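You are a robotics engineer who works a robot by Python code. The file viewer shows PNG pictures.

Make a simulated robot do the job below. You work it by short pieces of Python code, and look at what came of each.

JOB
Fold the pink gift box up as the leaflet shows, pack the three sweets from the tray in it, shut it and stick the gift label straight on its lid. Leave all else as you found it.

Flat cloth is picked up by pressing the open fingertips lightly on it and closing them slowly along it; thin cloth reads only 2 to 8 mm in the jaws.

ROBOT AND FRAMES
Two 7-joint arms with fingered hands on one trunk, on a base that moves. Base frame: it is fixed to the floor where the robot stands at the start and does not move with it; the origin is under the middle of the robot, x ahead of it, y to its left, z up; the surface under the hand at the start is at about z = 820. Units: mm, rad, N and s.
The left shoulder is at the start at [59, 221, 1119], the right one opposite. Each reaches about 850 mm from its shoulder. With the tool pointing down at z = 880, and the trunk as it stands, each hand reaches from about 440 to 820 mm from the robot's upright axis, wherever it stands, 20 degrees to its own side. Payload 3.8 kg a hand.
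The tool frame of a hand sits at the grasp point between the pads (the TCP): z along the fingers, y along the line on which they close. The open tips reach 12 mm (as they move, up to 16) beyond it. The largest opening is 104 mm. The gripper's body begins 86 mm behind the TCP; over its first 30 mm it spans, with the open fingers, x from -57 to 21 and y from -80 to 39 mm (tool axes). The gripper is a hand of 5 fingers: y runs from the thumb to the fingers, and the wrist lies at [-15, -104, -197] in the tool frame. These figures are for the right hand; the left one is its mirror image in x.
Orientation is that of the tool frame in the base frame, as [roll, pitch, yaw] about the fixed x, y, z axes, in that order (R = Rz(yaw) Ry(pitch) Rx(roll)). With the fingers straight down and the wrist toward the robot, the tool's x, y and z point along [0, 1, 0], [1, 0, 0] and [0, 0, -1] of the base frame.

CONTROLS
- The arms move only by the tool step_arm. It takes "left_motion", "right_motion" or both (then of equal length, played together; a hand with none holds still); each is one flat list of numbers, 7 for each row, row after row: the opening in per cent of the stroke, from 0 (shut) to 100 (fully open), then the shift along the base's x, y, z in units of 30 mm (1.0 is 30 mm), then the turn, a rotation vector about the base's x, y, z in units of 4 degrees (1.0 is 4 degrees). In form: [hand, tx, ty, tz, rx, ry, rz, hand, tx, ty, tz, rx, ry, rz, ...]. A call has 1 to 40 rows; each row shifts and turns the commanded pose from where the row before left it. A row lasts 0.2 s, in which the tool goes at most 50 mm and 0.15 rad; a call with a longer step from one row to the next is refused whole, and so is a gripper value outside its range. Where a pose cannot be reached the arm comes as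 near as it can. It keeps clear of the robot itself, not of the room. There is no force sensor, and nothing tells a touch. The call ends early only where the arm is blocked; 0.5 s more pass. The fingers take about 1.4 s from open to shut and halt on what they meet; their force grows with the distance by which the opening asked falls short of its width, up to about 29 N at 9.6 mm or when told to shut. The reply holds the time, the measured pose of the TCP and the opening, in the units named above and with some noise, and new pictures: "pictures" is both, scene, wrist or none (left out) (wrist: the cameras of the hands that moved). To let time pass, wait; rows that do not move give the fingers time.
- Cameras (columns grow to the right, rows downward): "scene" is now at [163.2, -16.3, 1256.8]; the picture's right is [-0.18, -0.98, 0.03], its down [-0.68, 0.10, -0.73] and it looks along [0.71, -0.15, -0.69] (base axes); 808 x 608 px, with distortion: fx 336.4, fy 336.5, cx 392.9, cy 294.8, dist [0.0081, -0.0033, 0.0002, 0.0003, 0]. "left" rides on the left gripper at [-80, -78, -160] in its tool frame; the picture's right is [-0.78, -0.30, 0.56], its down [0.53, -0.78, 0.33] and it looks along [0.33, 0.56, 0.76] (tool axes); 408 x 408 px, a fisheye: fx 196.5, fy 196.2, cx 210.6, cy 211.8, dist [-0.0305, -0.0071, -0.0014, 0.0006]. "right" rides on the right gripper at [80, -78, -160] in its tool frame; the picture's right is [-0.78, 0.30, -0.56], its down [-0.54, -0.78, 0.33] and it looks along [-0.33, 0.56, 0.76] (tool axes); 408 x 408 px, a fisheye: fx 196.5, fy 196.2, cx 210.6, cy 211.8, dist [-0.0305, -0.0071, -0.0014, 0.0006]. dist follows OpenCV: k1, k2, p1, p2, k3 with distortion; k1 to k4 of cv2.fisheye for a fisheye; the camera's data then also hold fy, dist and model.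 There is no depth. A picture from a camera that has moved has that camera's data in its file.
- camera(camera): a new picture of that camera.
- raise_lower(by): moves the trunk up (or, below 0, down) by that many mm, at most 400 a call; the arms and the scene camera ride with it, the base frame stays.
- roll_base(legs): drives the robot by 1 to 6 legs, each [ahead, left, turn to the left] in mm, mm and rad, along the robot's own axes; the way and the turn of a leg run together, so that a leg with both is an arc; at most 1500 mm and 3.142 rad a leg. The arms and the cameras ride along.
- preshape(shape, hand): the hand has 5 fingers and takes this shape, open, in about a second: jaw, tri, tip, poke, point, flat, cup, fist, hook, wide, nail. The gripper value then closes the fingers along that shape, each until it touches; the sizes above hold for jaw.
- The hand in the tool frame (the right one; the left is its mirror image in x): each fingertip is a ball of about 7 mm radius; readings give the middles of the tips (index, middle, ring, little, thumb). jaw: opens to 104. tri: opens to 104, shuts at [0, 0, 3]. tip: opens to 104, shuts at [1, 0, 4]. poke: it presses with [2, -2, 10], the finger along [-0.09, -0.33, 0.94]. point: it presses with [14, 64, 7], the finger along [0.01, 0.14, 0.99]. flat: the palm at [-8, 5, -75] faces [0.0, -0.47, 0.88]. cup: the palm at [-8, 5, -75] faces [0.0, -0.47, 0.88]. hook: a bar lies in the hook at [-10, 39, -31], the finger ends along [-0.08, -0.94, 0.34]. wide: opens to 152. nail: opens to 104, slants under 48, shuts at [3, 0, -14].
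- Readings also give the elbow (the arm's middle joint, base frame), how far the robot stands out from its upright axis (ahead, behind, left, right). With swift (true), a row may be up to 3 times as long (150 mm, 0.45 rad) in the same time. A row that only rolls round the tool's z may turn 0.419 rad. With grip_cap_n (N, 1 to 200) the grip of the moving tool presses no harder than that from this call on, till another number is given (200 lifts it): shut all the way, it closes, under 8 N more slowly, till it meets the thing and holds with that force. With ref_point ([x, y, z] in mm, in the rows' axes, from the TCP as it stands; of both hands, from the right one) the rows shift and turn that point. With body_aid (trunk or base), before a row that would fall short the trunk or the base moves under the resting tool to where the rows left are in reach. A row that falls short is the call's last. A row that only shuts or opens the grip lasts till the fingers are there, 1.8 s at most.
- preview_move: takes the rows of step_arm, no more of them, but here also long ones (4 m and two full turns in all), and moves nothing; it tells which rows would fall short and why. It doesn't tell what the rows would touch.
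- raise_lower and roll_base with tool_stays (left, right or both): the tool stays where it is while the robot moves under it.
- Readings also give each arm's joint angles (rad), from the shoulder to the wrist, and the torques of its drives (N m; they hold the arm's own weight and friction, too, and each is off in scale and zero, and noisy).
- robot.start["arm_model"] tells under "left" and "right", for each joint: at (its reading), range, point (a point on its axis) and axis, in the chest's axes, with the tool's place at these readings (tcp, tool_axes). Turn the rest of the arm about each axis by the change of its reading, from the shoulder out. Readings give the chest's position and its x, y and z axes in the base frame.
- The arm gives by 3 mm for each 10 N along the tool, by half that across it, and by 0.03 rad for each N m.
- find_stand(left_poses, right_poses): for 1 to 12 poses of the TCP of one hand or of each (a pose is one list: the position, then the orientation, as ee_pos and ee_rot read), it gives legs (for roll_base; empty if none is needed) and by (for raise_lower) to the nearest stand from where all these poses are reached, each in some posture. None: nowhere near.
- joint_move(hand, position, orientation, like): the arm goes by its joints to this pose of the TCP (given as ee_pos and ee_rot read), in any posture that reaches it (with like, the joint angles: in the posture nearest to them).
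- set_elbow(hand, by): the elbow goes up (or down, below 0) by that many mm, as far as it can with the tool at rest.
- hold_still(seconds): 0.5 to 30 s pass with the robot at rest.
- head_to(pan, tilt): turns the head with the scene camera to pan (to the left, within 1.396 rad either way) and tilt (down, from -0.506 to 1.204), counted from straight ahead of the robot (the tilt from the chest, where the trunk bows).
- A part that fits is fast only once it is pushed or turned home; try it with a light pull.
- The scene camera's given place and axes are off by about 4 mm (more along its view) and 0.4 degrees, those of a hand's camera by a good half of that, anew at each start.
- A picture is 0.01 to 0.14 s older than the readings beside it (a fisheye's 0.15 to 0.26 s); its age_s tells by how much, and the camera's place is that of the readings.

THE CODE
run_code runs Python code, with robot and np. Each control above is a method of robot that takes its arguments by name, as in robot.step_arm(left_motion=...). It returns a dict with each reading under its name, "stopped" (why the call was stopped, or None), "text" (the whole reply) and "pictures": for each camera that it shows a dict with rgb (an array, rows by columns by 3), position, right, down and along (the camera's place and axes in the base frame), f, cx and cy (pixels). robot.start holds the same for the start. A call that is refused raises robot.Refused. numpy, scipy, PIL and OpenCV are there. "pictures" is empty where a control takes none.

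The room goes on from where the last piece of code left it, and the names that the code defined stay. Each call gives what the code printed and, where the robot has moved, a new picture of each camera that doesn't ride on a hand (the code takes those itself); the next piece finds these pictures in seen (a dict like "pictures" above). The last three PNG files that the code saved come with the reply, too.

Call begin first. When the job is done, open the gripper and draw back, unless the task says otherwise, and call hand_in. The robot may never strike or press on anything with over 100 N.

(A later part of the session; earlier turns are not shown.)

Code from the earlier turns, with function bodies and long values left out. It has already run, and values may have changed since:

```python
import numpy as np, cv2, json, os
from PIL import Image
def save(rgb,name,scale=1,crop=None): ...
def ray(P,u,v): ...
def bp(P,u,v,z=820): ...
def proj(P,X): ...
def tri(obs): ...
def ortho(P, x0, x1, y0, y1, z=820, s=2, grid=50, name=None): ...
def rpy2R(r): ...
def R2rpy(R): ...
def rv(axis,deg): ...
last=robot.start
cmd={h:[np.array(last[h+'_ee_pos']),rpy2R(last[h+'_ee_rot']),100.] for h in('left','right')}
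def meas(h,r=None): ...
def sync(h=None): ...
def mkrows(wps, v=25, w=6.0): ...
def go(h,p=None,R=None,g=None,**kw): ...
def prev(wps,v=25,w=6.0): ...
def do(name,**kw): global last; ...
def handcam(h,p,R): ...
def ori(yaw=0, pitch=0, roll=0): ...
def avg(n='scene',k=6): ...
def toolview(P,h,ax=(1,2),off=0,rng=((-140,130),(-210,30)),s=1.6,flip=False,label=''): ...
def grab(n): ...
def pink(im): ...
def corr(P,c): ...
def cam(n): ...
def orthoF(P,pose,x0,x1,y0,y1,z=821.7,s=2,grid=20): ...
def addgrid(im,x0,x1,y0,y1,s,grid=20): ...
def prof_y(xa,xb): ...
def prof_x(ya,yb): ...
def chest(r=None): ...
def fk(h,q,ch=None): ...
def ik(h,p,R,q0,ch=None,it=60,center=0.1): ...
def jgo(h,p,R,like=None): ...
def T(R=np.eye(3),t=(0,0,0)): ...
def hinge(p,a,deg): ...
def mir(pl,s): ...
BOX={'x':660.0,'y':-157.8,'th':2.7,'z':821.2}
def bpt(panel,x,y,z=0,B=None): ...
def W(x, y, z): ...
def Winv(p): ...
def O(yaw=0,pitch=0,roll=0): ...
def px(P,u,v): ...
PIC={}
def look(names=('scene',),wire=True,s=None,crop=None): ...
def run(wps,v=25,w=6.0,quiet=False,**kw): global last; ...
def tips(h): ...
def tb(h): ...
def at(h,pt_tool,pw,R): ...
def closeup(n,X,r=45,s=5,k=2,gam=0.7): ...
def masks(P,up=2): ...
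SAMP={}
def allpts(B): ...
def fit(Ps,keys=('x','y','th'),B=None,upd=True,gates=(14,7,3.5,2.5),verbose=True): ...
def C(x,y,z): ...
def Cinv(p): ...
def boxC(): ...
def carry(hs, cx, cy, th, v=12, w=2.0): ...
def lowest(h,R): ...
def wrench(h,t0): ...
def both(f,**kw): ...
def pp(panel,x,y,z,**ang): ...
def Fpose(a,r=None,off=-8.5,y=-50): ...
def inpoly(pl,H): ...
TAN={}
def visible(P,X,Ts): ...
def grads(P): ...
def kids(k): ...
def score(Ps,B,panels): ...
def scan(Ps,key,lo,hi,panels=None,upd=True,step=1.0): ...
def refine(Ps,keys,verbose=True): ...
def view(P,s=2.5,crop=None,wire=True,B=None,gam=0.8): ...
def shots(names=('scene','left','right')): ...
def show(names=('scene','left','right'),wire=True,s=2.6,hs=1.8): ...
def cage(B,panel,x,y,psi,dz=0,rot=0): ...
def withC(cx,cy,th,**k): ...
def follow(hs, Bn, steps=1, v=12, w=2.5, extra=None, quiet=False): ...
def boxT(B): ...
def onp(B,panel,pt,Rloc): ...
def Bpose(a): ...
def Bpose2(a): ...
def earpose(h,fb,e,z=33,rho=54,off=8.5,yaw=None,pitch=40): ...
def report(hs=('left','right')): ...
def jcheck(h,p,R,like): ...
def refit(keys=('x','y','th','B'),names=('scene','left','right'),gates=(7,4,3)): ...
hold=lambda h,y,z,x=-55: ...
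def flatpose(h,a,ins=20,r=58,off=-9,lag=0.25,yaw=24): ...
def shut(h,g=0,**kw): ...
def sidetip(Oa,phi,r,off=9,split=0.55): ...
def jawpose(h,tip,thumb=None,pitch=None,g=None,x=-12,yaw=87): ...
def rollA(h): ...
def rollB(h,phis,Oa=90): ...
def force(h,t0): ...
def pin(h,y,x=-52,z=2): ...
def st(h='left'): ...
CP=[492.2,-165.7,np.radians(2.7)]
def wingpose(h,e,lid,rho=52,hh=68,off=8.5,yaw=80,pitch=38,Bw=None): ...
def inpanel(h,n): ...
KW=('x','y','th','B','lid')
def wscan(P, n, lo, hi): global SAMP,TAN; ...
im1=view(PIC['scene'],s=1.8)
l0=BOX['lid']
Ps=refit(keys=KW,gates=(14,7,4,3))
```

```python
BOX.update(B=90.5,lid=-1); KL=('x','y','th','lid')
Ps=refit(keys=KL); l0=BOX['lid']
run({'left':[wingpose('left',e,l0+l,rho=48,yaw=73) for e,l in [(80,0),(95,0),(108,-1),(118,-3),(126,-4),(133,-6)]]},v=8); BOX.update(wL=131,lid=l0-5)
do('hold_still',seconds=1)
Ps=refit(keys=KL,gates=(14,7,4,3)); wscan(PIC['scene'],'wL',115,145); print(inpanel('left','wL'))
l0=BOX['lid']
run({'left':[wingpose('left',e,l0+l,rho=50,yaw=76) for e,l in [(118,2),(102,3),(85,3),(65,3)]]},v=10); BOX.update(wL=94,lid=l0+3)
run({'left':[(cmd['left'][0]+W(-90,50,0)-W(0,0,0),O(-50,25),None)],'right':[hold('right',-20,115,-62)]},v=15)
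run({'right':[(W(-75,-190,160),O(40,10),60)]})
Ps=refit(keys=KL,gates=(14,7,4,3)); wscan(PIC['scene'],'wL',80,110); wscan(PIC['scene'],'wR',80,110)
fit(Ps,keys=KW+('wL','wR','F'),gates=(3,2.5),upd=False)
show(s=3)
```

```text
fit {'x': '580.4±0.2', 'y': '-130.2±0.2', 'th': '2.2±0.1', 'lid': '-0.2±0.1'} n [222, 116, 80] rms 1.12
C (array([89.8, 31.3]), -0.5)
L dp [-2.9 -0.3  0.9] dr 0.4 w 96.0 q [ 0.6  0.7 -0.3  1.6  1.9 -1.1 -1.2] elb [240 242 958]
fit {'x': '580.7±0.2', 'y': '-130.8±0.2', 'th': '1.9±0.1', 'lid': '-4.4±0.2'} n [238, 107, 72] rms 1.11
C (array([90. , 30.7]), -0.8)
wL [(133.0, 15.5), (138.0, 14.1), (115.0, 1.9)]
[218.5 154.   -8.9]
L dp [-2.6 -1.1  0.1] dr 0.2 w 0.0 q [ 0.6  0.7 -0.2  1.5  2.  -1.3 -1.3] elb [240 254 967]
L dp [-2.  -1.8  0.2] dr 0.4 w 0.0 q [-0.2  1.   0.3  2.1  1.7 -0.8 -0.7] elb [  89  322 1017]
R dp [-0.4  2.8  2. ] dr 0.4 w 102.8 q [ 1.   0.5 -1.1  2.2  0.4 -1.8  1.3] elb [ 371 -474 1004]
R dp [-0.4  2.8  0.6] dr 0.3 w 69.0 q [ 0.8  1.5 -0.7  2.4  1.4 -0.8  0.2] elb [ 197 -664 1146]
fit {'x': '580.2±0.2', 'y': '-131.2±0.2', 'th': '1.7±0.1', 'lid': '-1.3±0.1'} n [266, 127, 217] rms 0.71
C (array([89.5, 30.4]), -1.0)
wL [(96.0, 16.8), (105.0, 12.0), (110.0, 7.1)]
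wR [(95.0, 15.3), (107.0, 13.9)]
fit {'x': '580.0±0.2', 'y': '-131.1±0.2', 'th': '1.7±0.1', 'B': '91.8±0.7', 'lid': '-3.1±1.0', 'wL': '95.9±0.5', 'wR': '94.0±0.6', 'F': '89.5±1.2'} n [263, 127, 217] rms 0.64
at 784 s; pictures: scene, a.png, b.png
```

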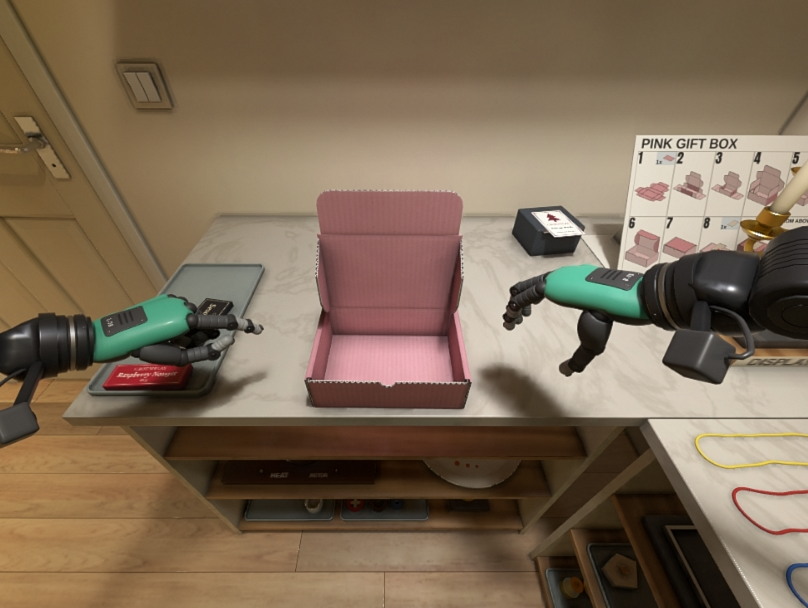

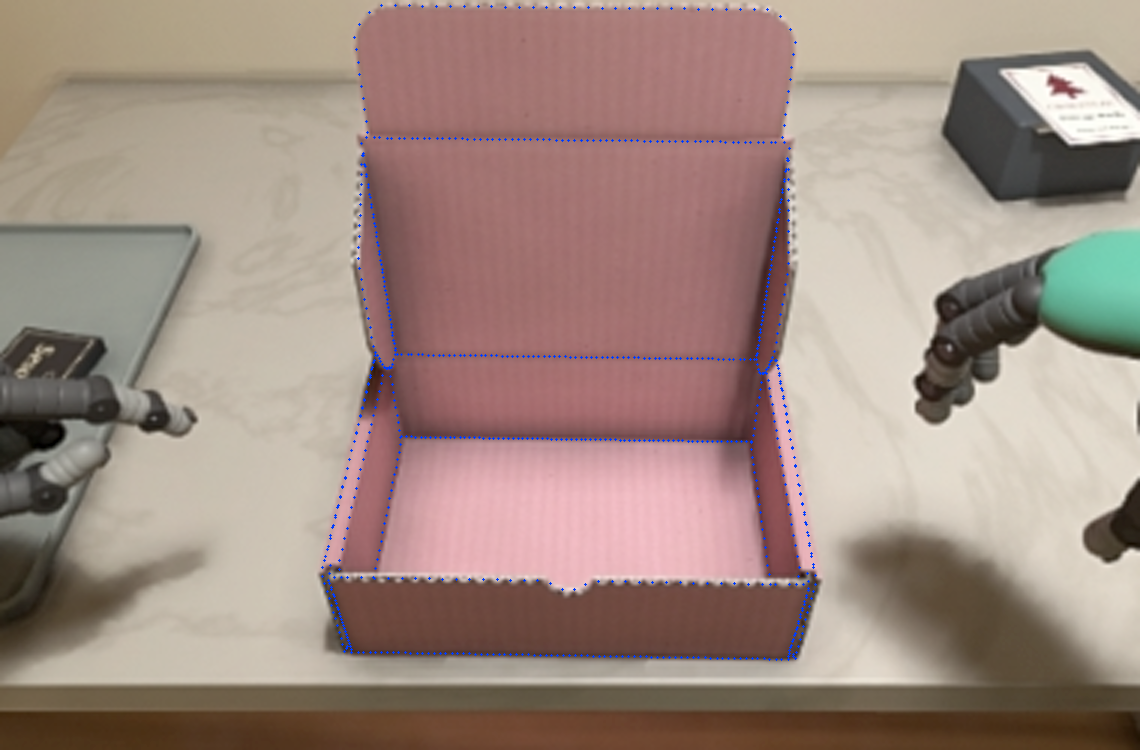

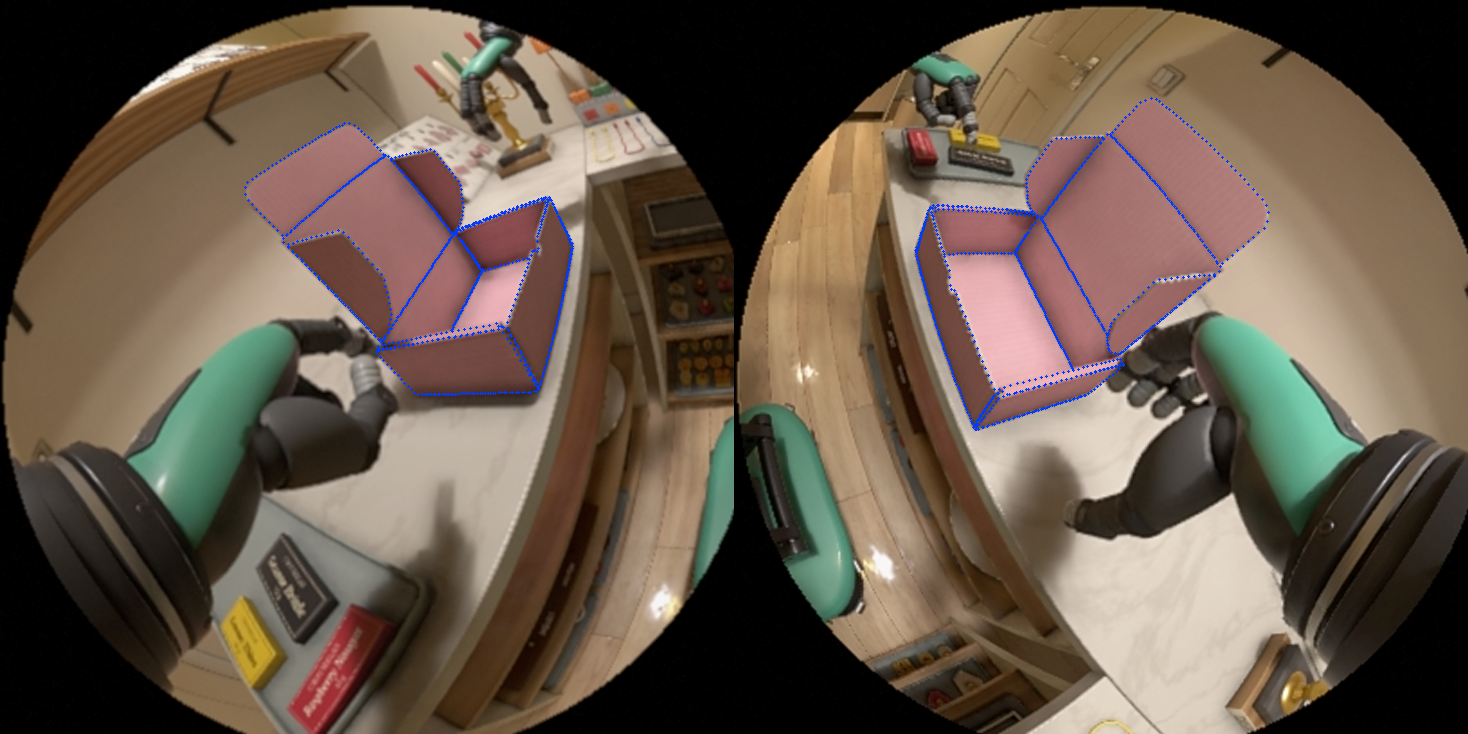

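```python
run({'right':[(W(-60,-330,170),O(30,10),60)],'left':[(W(-40,260,190),O(-50,10),None)]})
do('preshape',shape='tri',hand='left'); cmd['left'][2]=100
r=do('roll_base',legs=[[0,140,0]]); sync()
do('head_to',pan=-0.05,tilt=0.68)
def OC(yaw=0,pitch=0): return ori(yaw+2.7,pitch)
SWT={'ses':(179,387.8,-10.6,125,53),'lem':(189.7,470.5,-4.8,110,53),'ras':(64,420.4,92.5,115,42)}
def drawsw(P,im,keys,z=19):
    for k in keys:
        x,y,a,L,Wd=SWT[k]; Rm=rv([0,0,1],a)
        pl=np.array([C(*(np.array([x,y,z])+Rm@[sx*L/2,sy*Wd/2,0])) for sx,sy in((1,1),(1,-1),(-1,-1),(-1,1),(1,1))])
        for i in range(4):
            for u,v in (proj(P,np.linspace(pl[i],pl[i+1],10))-P['crop'][:2]+0.5)*P['s']-0.5: cv2.circle(im,(int(round(u)),int(round(v))),1,(0,255,0),-1)
    return im
x,y,a,L,Wd=SWT['ses']
go('left',C(x,y,60),OC(a-90),64)
print(last['left_fingertips'])
P=avg('left',2); Image.fromarray(drawsw(P,view(P,s=3.5,crop=(100,130,360,390),wire=False),SWT)).save('a.png')
```

```text
R dp [-0.1  2.6  0.3] dr 0.4 w 65.0 q [ 0.9  1.9 -0.9  2.2  1.9 -0.6 -0.2] elb [ 118 -660 1226]
L dp [-1.5 -0.5  0.2] dr 0.3 w 0.0 q [ 0.4  1.4 -0.1  2.1  1.8 -1.  -0.4] elb [ 150  354 1117]
L dp [-0.7  2.1  0.6] dr 0.2 w 69.0 q [ 1.2  0.5 -0.7  0.9  1.5 -1.7 -1.5] elb [ 353  345 1054]
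[[-9.2, 42.4, 4.1], [9.0, 40.0, 4.5], [25.5, -6.9, -55.5], [35.6, -8.1, -62.5], [0.5, -41.6, 3.0]]
at 793 s; pictures: scene, a.png
```

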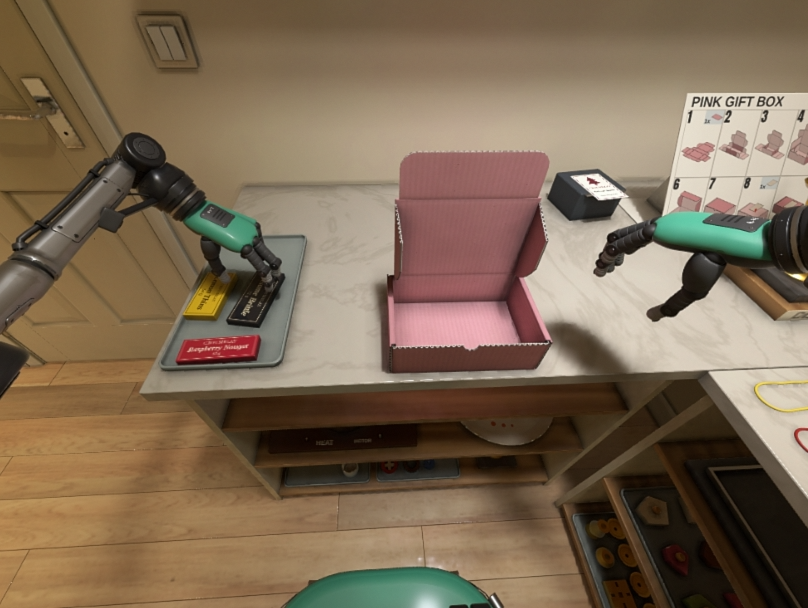

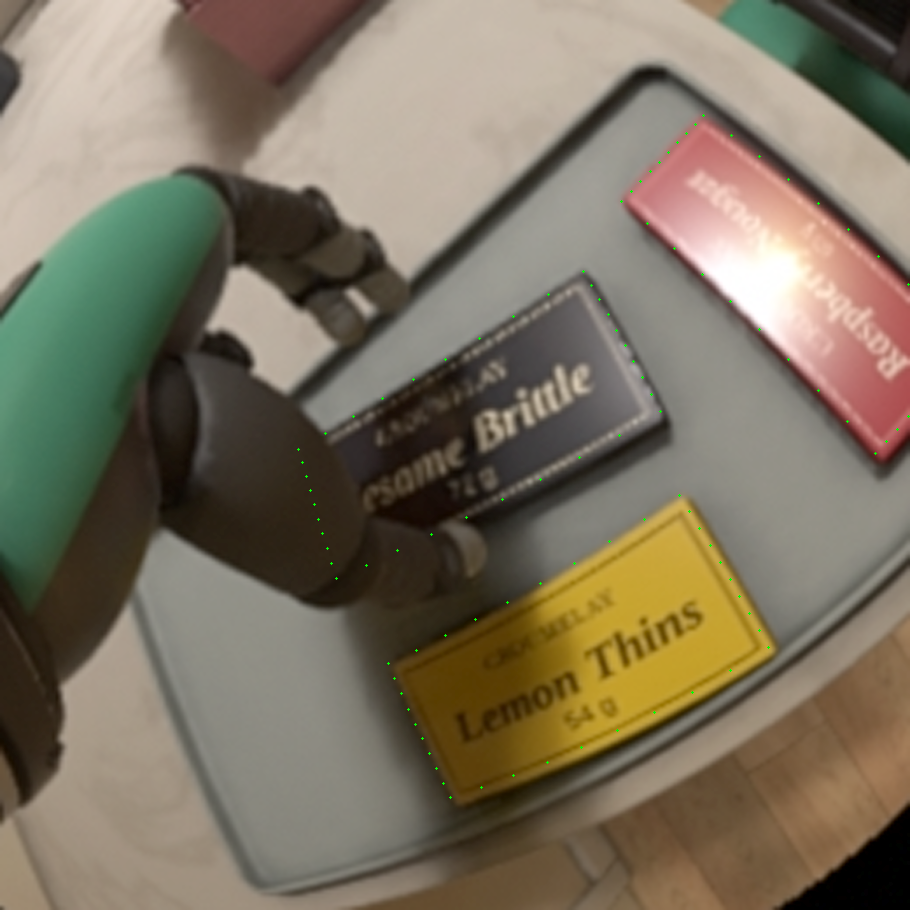

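```python
def goc(h,p,R=None,g=None,**kw):
    go(h,p,R,g,quiet=True,**kw); e=meas(h)[0]-np.array(p)
    return e
e=meas('left')[0]-cmd['left'][0]
go('left',C(x,y,18)-e,v=8); print([Cinv(t).round(1) for t in tips('left')[[0,1,4]]])
for g in (57,50): go('left',g=g,quiet=True,grip_cap_n=7)
go('left',g=38,quiet=True); do('hold_still',seconds=0.5); print(last['left_gripper_width'],last['left_fingertips'])
zg=Cinv(meas('left')[0])[2]
go('left',cmd['left'][0]+[0,0,25],v=6); go('left',cmd['left'][0]+[0,0,70],v=15)
P=avg('left',2); Image.fromarray(view(P,s=3,crop=(100,130,360,390),wire=False)).save('a.png'); print(last['left_gripper_width'],zg)
```

```text
L dp [-1.3  2.7 -0.4] dr 0.2 w 68.1 q [ 1.2  0.5 -0.7  0.8  1.5 -1.6 -1.6] elb [ 353  331 1040]
[array([162.3, 349.7,  12.6]), array([180. , 347.5,  12.4]), array([186.6, 429.2,  14. ])]
53.9 [[-8.2, 34.1, 3.8], [8.8, 34.4, 3.6], [24.5, -6.3, -65.3], [37.3, -6.4, -70.3], [-0.4, -34.6, 3.3]]
L dp [-1.3  3.9 -1.4] dr 0.2 w 53.8 q [ 1.2  0.5 -0.7  0.9  1.5 -1.7 -1.5] elb [ 352  338 1042]
L dp [-0.6  3.   0.3] dr 0.2 w 53.8 q [ 1.3  0.5 -0.7  0.9  1.6 -1.8 -1.4] elb [ 358  351 1070]
53.8 16.700000000000045
at 800 s; pictures: scene, a.png
```

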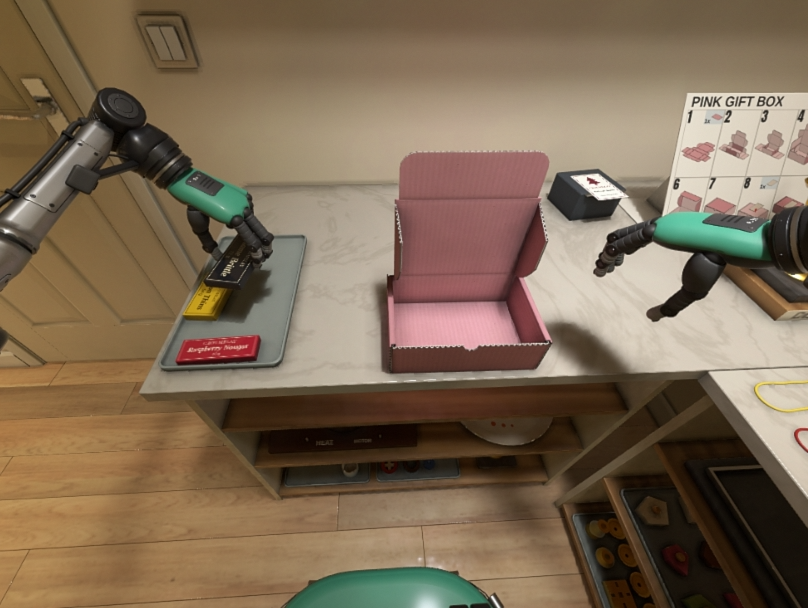

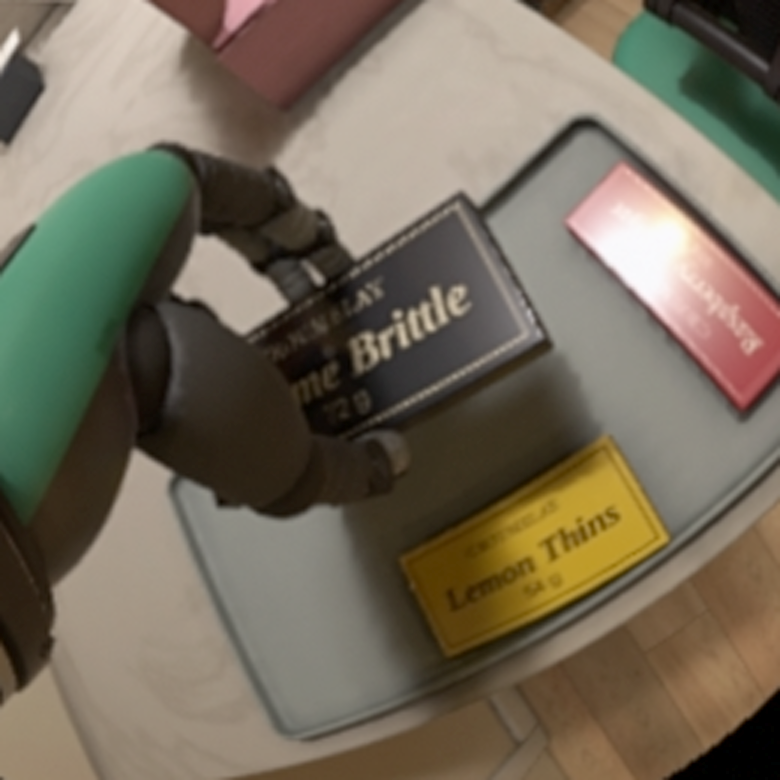

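```python
def tobox(zlow):
    wp={'left':[(W(-30,230,130),O(-55,0),None),(W(-85,110,125),O(-10,0),None),(W(-75,0,120),O(0,0),None),(W(-2,0,112),O(0,0),None)]}
    r=prev(wp,v=20)
    assert 'every row is in reach' in r['text']
    run(wp,v=20,w=5)
    Ps=refit(keys=('x','y','th'),names=('scene','right'))
    e=meas('left')[0]-cmd['left'][0]
    go('left',W(0,0,zlow+14)-e,O(0,0),v=12)
    print(Winv(meas('left')[0]).round(1))
tobox(16.7)
Ps=shots(); show(wire=False,s=2.2)
```

```text
every row is in reach
left fingertips at the last pose, as now bent (base frame): [[612.0, -136.0, 929.0], [611.0, -119.0, 929.0], [573.0, -104.0, 999.0], [571.0, -92.0, 1004.0], [542.0, -130.0, 930.0]]
L dp [0.3 3.  0.3] dr 0.4 w 53.3 q [ 1.4  0.  -1.3  1.6  0.6 -1.7  1.3] elb [ 393  196 1067]
fit {'x': '580.6±0.3', 'y': '-131.5±0.2', 'th': '1.9±0.1'} n [174, 197] rms 0.7
C (array([89.9, 30. ]), -0.8)
L dp [-0.9  2.7 -0.8] dr 0.2 w 53.5 q [ 1.2  0.  -1.4  1.5  0.5 -1.5  1.4] elb [ 384  196 1032]
[-1.2 -0.3 29.6]
at 809 s; pictures: scene, a.png, b.png
```

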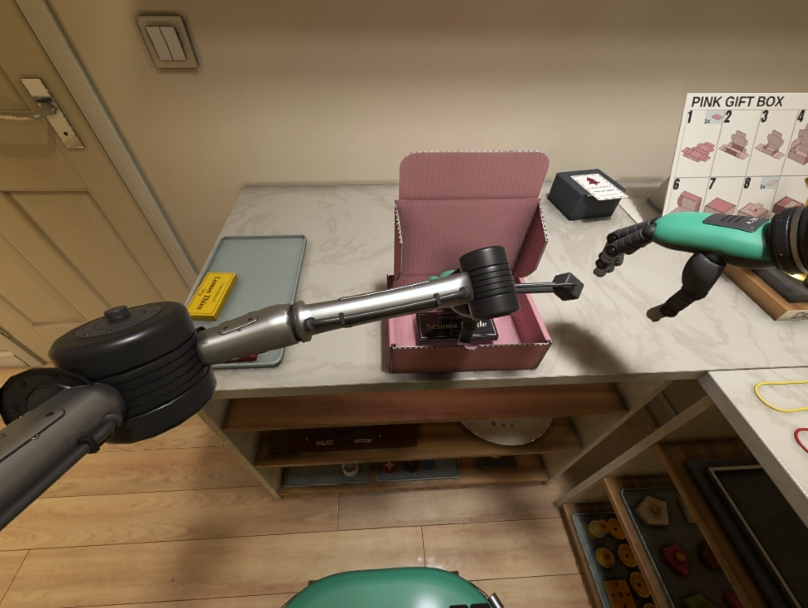

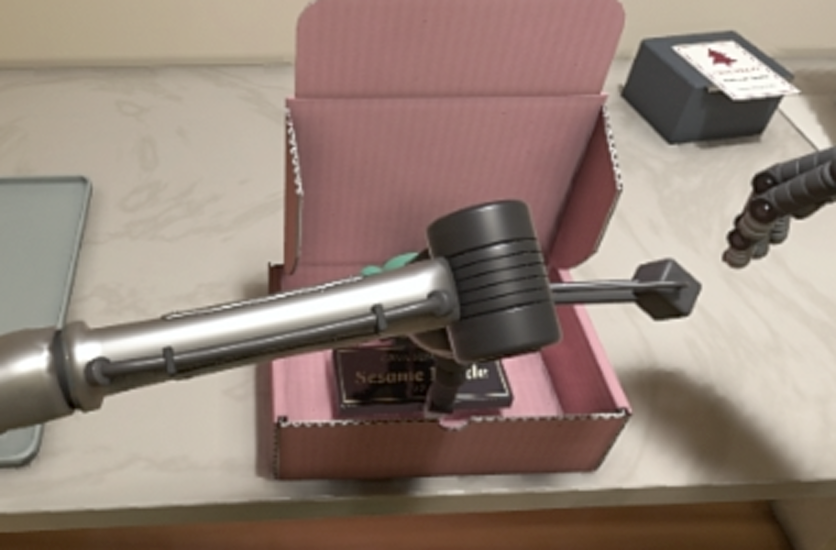

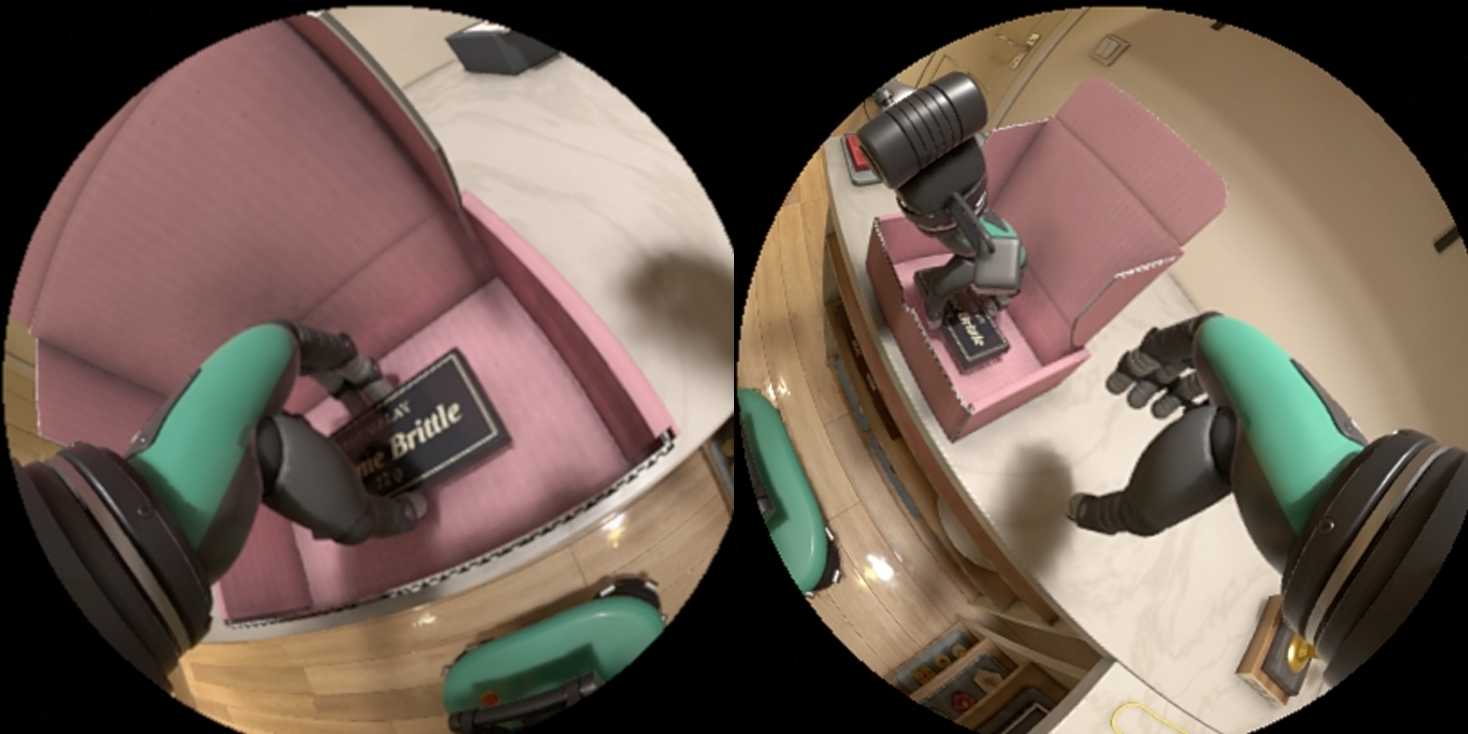

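```python
def setdown(zlow,gopen):
    z=Winv(meas('left')[0])[2]
    go('left',cmd['left'][0]+[0,0,zlow-0.7-z],v=4); print(Winv(meas('left')[0]).round(1))
    go('left',g=gopen-7,quiet=True); go('left',g=gopen,quiet=True)
    go('left',cmd['left'][0]+[0,0,25],v=8,quiet=True)
    run({'left':[(W(-10,0,112),None,None),(W(-80,5,125),None,None),(W(-85,110,130),O(-10,0),None),(W(-30,230,130),O(-55,0),None)]},v=22)
setdown(16.7,63)
x,y,a,L,Wd=SWT['lem']; Rm=rv([0,0,1],a); ctr=np.array([x,y,0])
go('left',C(*(ctr+Rm@[0,-14,60])),OC(a-90),88); e=meas('left')[0]-cmd['left'][0]; print(last['left_fingertips'][4])
ty=-last['left_fingertips'][4][1]
go('left',C(*(ctr+Rm@[0,26.5+10.5-ty,27.5]))-e,v=8); print(Cinv(tips('left')[4]).round(1))
P=avg('left',2); im1=drawsw(P,view(P,s=2.6,crop=(100,130,360,390),wire=False),['lem','ras'])
go('left',C(*(ctr+Rm@[0,26.5+10.5-ty-8,26.5]))-e,v=3,quiet=True)
go('left',C(*(ctr+Rm@[0,26.5+10.5-ty-16,22]))-e,v=3,quiet=True)
go('left',C(*(ctr+Rm@[0,26.5+10.5-ty-26,20]))-e,v=3); print(Cinv(tips('left')[4]).round(1))
P=avg('left',2); im2=drawsw(P,view(P,s=2.6,crop=(100,130,360,390),wire=False),['lem','ras']); Image.fromarray(np.hstack([im1,im2])).save('a.png')
```

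```text
L dp [-1.3  0.6  0.5] dr 0.3 w 53.2 q [ 1.2  0.  -1.4  1.5  0.5 -1.5  1.4] elb [ 381  193 1029]
[-1.7 -2.4 17.3]
L dp [-1.   2.5 -0.3] dr 0.5 w 66.7 q [ 1.3  1.  -1.2  2.   1.4 -1.1  0. ] elb [ 280  443 1107]
L dp [-0.4  2.5 -1.9] dr 0.2 w 92.5 q [ 1.4  0.6 -1.1  0.7  1.9 -1.6 -1.6] elb [ 349  373 1093]
[0.3, -53.6, 3.4]
L dp [ 0.2  1.8 -1. ] dr 0.1 w 92.5 q [ 1.3  0.6 -1.1  0.7  1.9 -1.5 -1.7] elb [ 348  364 1082]
[193.6 506.6  25. ]
L dp [-0.4  2.6 -1.5] dr 0.1 w 92.6 q [ 1.3  0.6 -1.1  0.8  1.9 -1.5 -1.6] elb [ 350  362 1077]
[190.9 481.6  17. ]
at 825 s; pictures: scene, a.png
```

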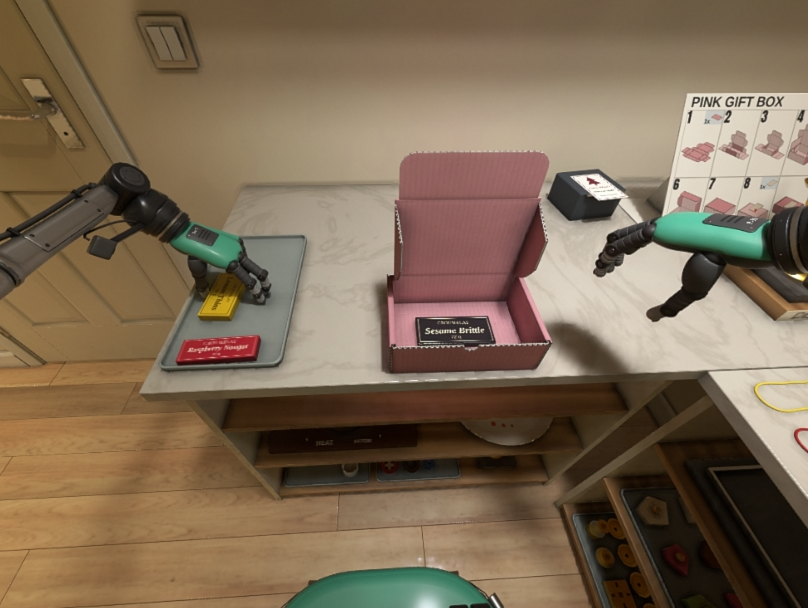

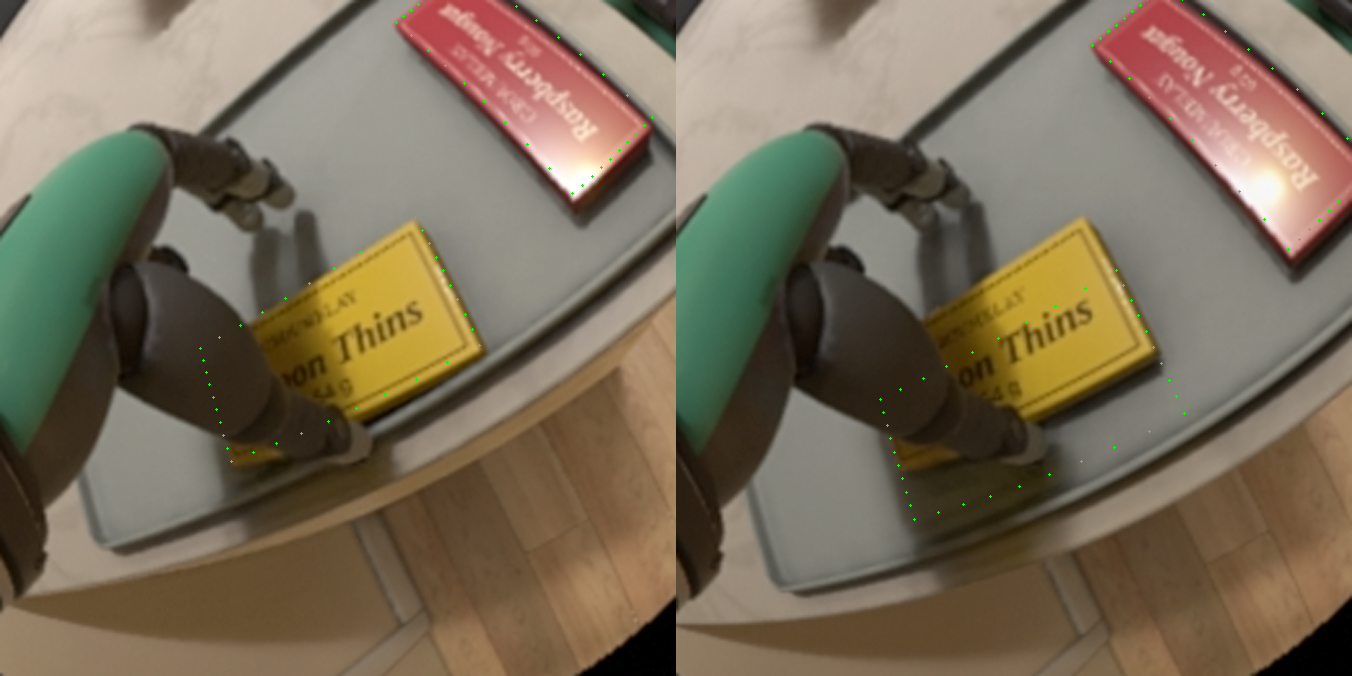

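```python
import inspect
print(cmd['left'], Cinv(cmd['left'][0]))
shots()
show(['scene','left'])
```

```text
[array([658.37761453, 268.16557265, 841.9       ]), array([[ 0.99932839, -0.03664371,  0.        ],
       [-0.03664371, -0.99932839,  0.        ],
       [ 0.        ,  0.        , -1.        ]]), 88.0] [186.43100381 425.55589001  21.9       ]
at 825 s; pictures: a.png, b.png
```

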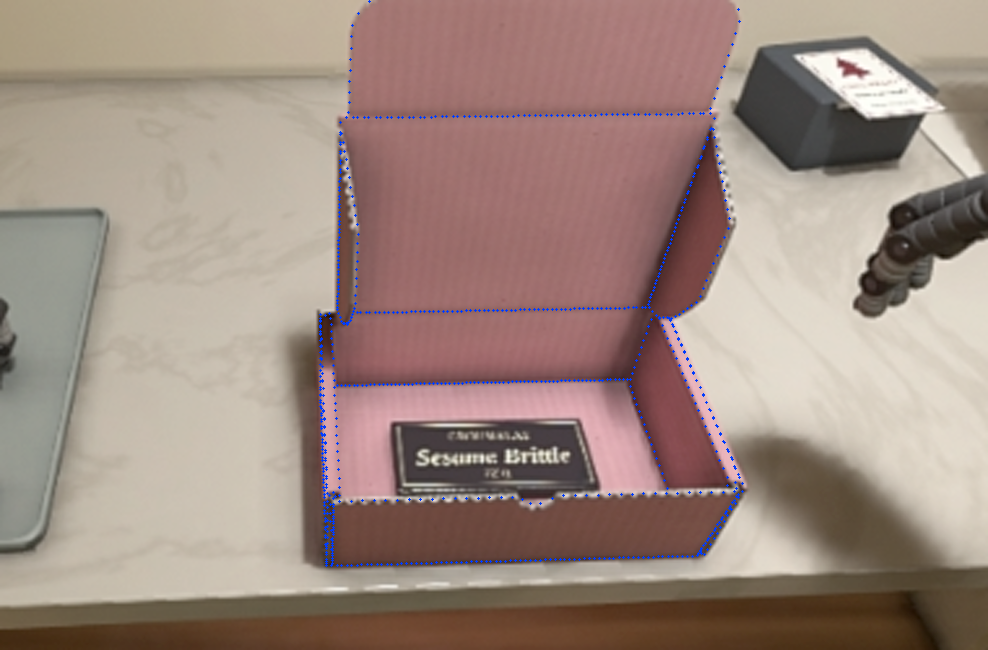

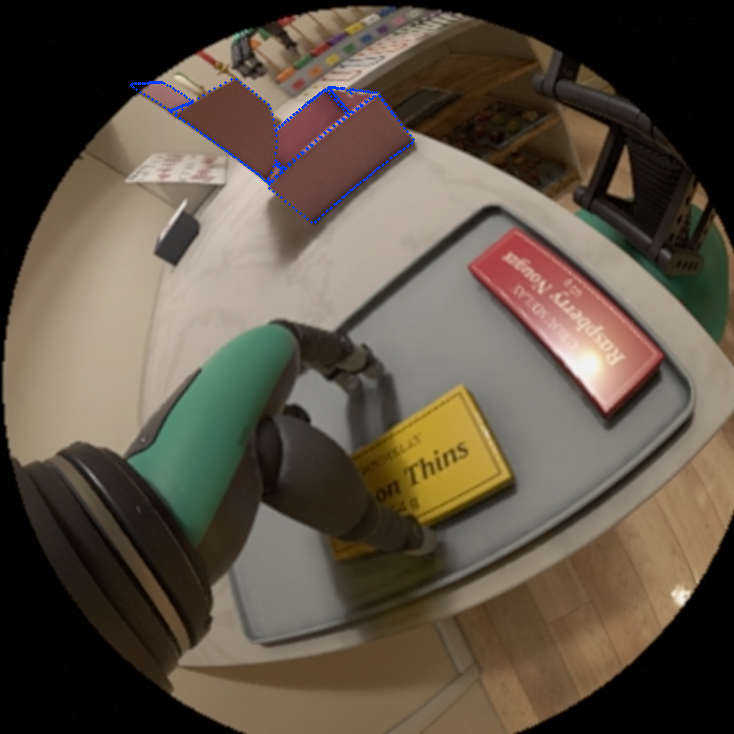

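```python
print(np.array([Cinv(t) for t in tips('left')]).round(1))
go('left',C(188,444.5,20),None,64,v=8,grip_cap_n=7)
print(np.array([Cinv(t) for t in tips('left')]).round(1))
go('left',C(188,445.5,18.5),None,64,v=4)
print(Cinv(meas('left')[0]).round(1))
print(np.array([Cinv(t) for t in tips('left')]).round(1))
P=avg('left',2)
Image.fromarray(addgrid(orthoF(P,CP,110,270,380,520,19,5),110,270,380,520,5) if False else view(P,s=2.2,wire=False)).save('a.png')
```

```text
[[173.3 376.   16.1]
 [191.2 375.5  16. ]
 [211.8 433.1  76.3]
 [222.6 433.6  81.7]
 [190.9 481.6  17. ]]
L dp [-0.5  2.4 -1.5] dr 0.2 w 71.0 q [ 1.3  0.6 -1.1  0.7  1.8 -1.5 -1.7] elb [ 352  364 1078]
[[175.4 406.3  15. ]
 [193.2 404.   14.5]
 [213.3 451.9  74.4]
 [224.1 452.4  79.8]
 [191.  490.7  15.5]]
L dp [ 1.2  1.9 -2.3] dr 0.1 w 66.2 q [ 1.3  0.6 -1.1  0.7  1.8 -1.5 -1.7] elb [ 351  360 1079]
[189.3 447.4  16.2]
[[176.7 408.4  12.3]
 [194.6 407.   12.1]
 [215.1 452.5  70.6]
 [225.7 452.7  77.5]
 [192.8 488.3  13.4]]
at 826 s; pictures: scene, a.png
```

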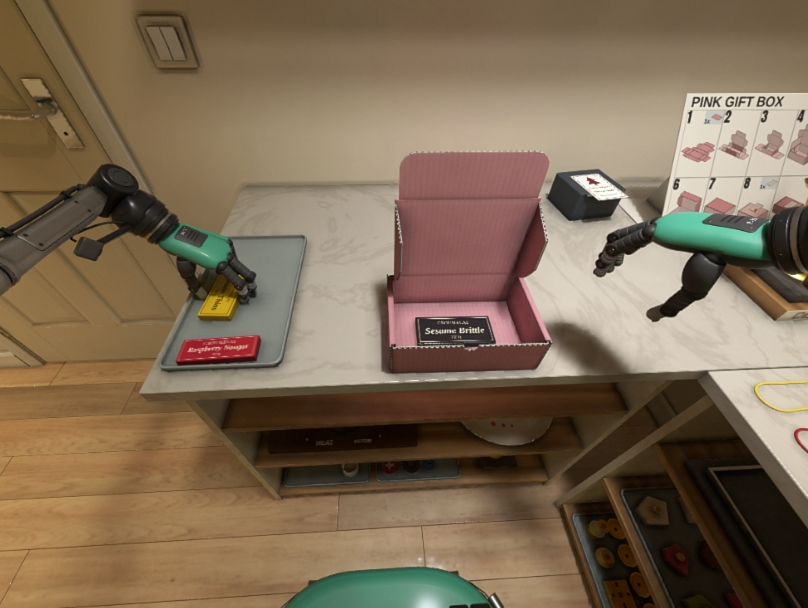

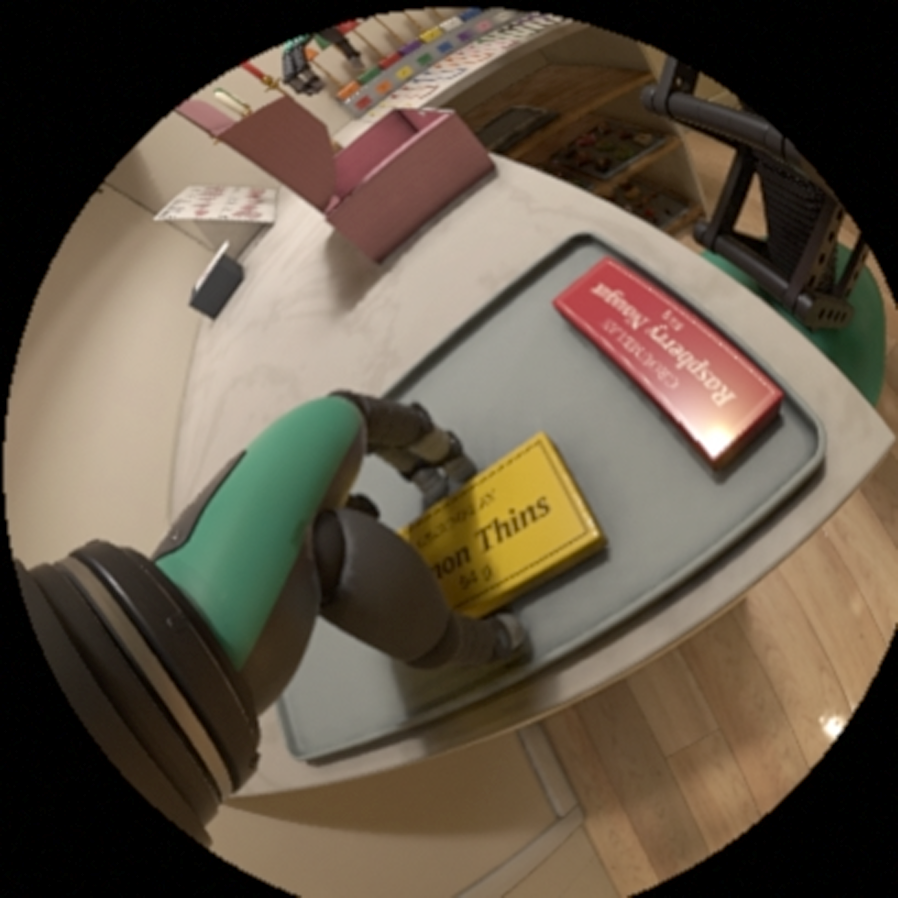

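```python
go('left',cmd['left'][0]+[0,0,1.5],None,64,v=4,quiet=True)
for g in (57,50,38):
    go('left',g=g,grip_cap_n=7)
print(np.array([Cinv(t) for t in tips('left')]).round(1))
zg=Cinv(meas('left')[0])[2]; print('zg',zg)
go('left',cmd['left'][0]+[0,0,40],v=8)
P=avg('left',2)
Image.fromarray(view(P,s=2.2,wire=False)).save('a.png')
```

```text
L dp [-0.9  1.1 -2.8] dr 0.1 w 58.9 q [ 1.3  0.6 -1.1  0.7  1.8 -1.5 -1.7] elb [ 351  360 1079]
L dp [-0.9  1.1 -2.7] dr 0.2 w 51.5 q [ 1.3  0.6 -1.1  0.7  1.8 -1.5 -1.7] elb [ 351  360 1079]
L dp [-0.8  1.2 -2.8] dr 0.1 w 51.0 q [ 1.3  0.6 -1.1  0.7  1.8 -1.5 -1.7] elb [ 351  360 1079]
[[175.3 414.4  13.3]
 [193.9 413.5  12.9]
 [213.1 449.4  81.3]
 [224.8 450.   88.4]
 [190.7 479.9  14.6]]
zg 17.200000000000045
L dp [-0.2  2.3 -1.6] dr 0.1 w 51.0 q [ 1.4  0.6 -1.1  0.8  1.9 -1.6 -1.6] elb [ 347  373 1093]
at 831 s; pictures: scene, a.png
```

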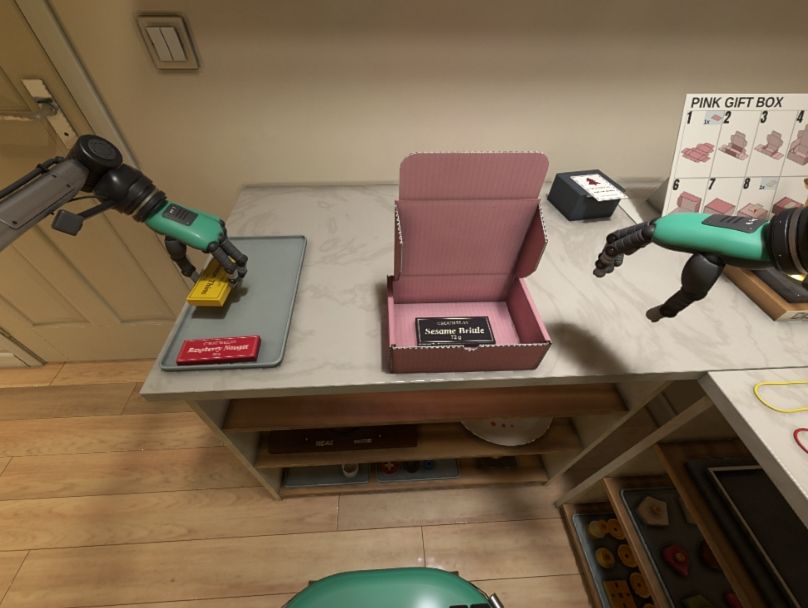

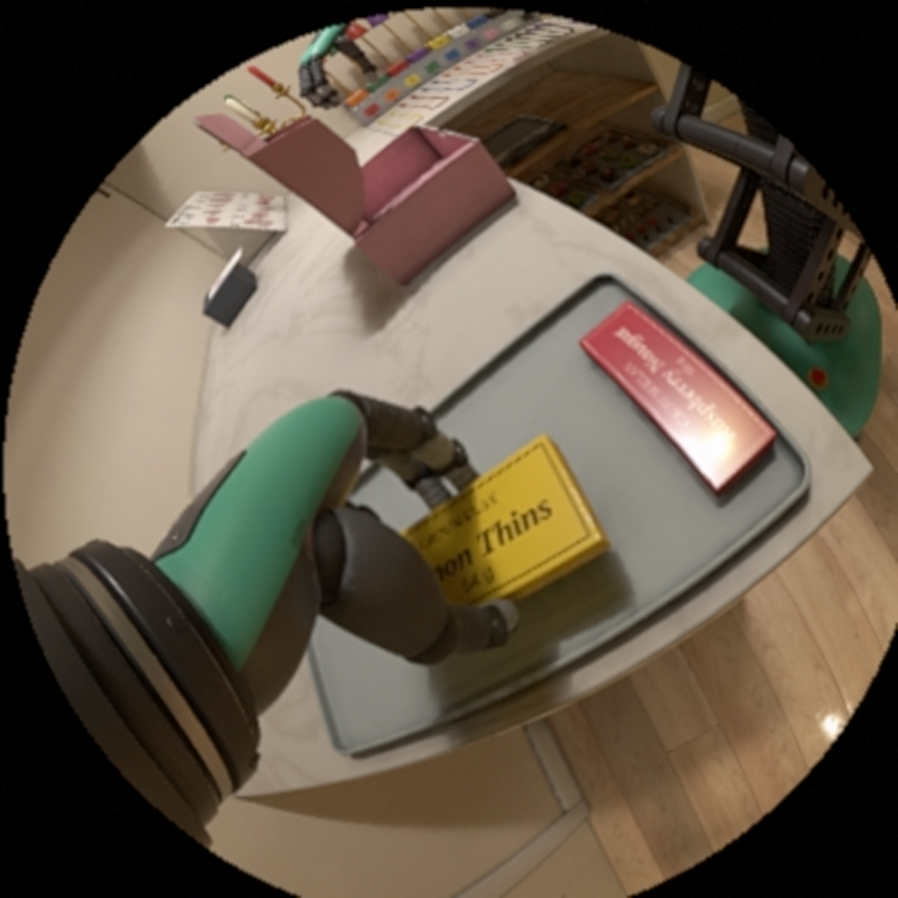

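```python
go('left',cmd['left'][0]+[0,0,60],v=15)
tobox(34.5)
shots()
show(['scene','left','right'])
```

```text
L dp [-0.4  2.8 -0.2] dr 0.2 w 50.7 q [ 1.5  0.7 -1.1  0.8  1.9 -1.6 -1.5] elb [ 348  381 1116]
every row is in reach
left fingertips at the last pose, as now bent (base frame): [[611.0, -137.0, 927.0], [610.0, -119.0, 927.0], [571.0, -104.0, 996.0], [571.0, -92.0, 1001.0], [544.0, -130.0, 928.0]]
L dp [-1.3  1.9  0.1] dr 0.3 w 50.7 q [ 1.4  0.  -1.4  1.6  0.7 -1.6  1.4] elb [ 399  200 1084]
fit {'x': '580.4±0.3', 'y': '-131.7±0.2', 'th': '1.9±0.2'} n [175, 213] rms 0.7
C (array([89.7, 29.8]), -0.8)
L dp [-1.4  2.2 -2. ] dr 0.3 w 50.7 q [ 1.3  0.  -1.5  1.5  0.6 -1.5  1.4] elb [ 393  198 1059]
[-0.1  0.3 46.4]
at 842 s; pictures: scene, a.png, b.png
```

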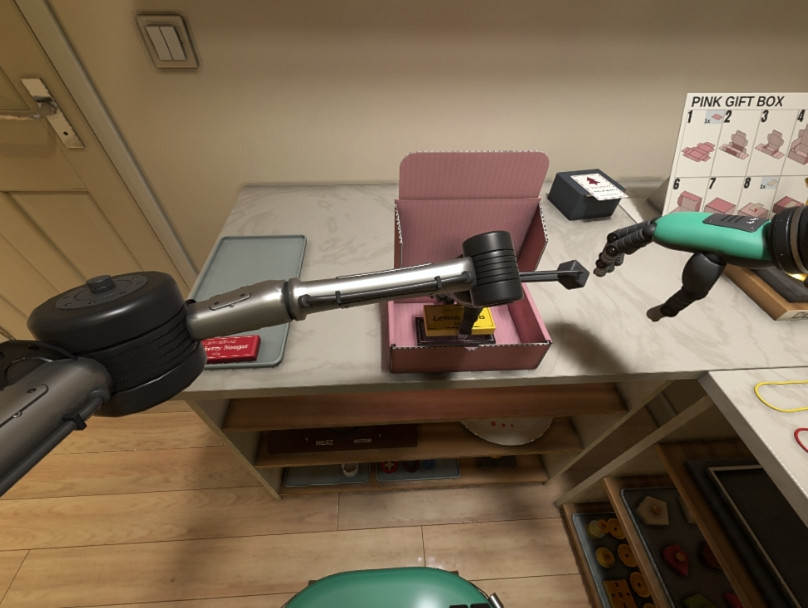

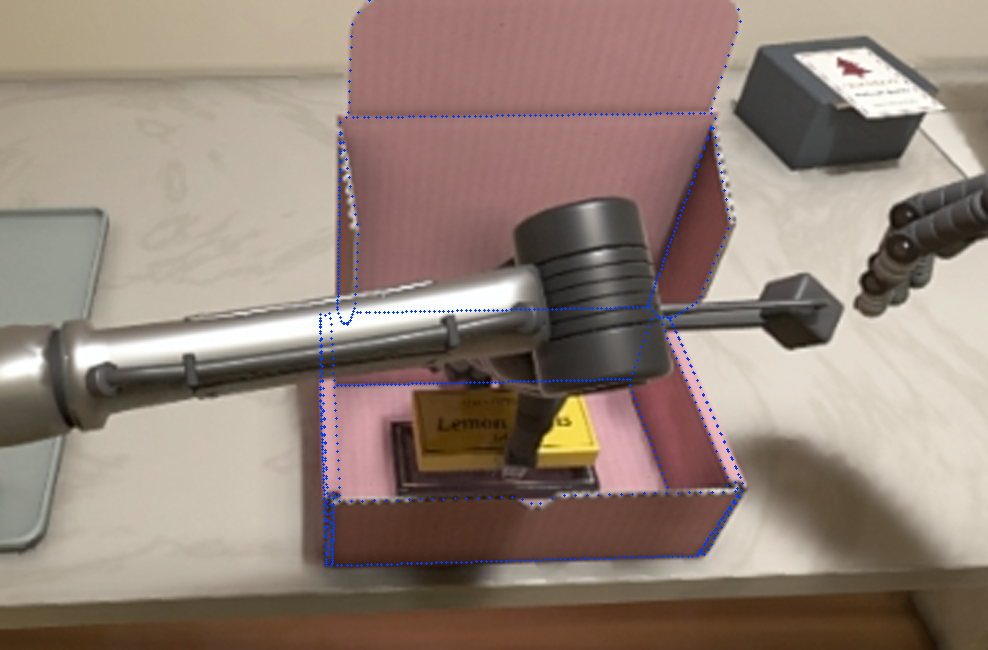

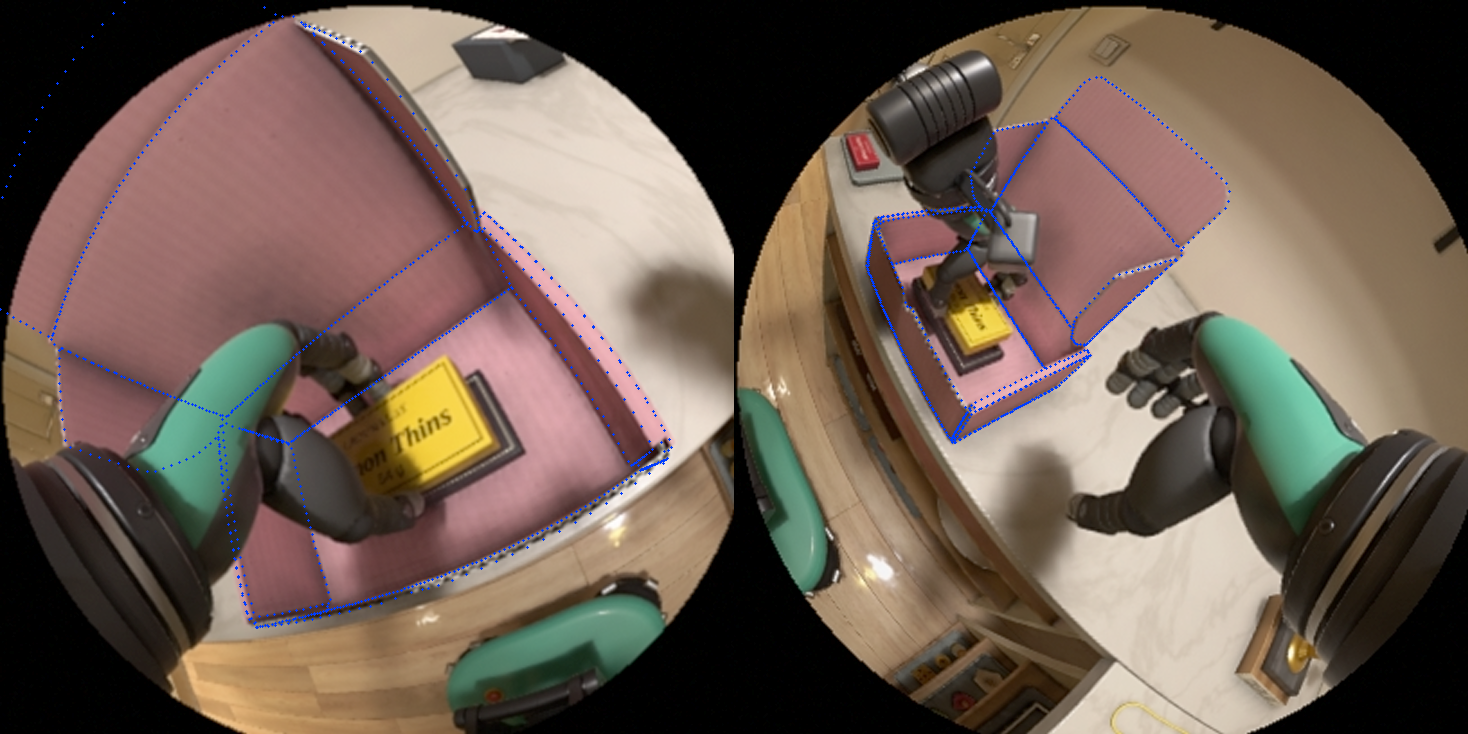

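```python
go('left',cmd['left'][0]+[-1.5,0,0],v=4,quiet=True)
setdown(34.0,63)
shots()
show(['scene','left','right'])
```

```text
L dp [-0.4  2.6 -1.5] dr 0.3 w 50.7 q [ 1.3  0.  -1.5  1.5  0.6 -1.5  1.5] elb [ 391  198 1057]
[-0.6  0.7 33.4]
L dp [ 0.2  2.9 -1.1] dr 0.3 w 65.3 q [ 1.4  1.  -1.3  2.   1.4 -1.   0. ] elb [ 280  446 1112]
at 851 s; pictures: scene, a.png, b.png
```

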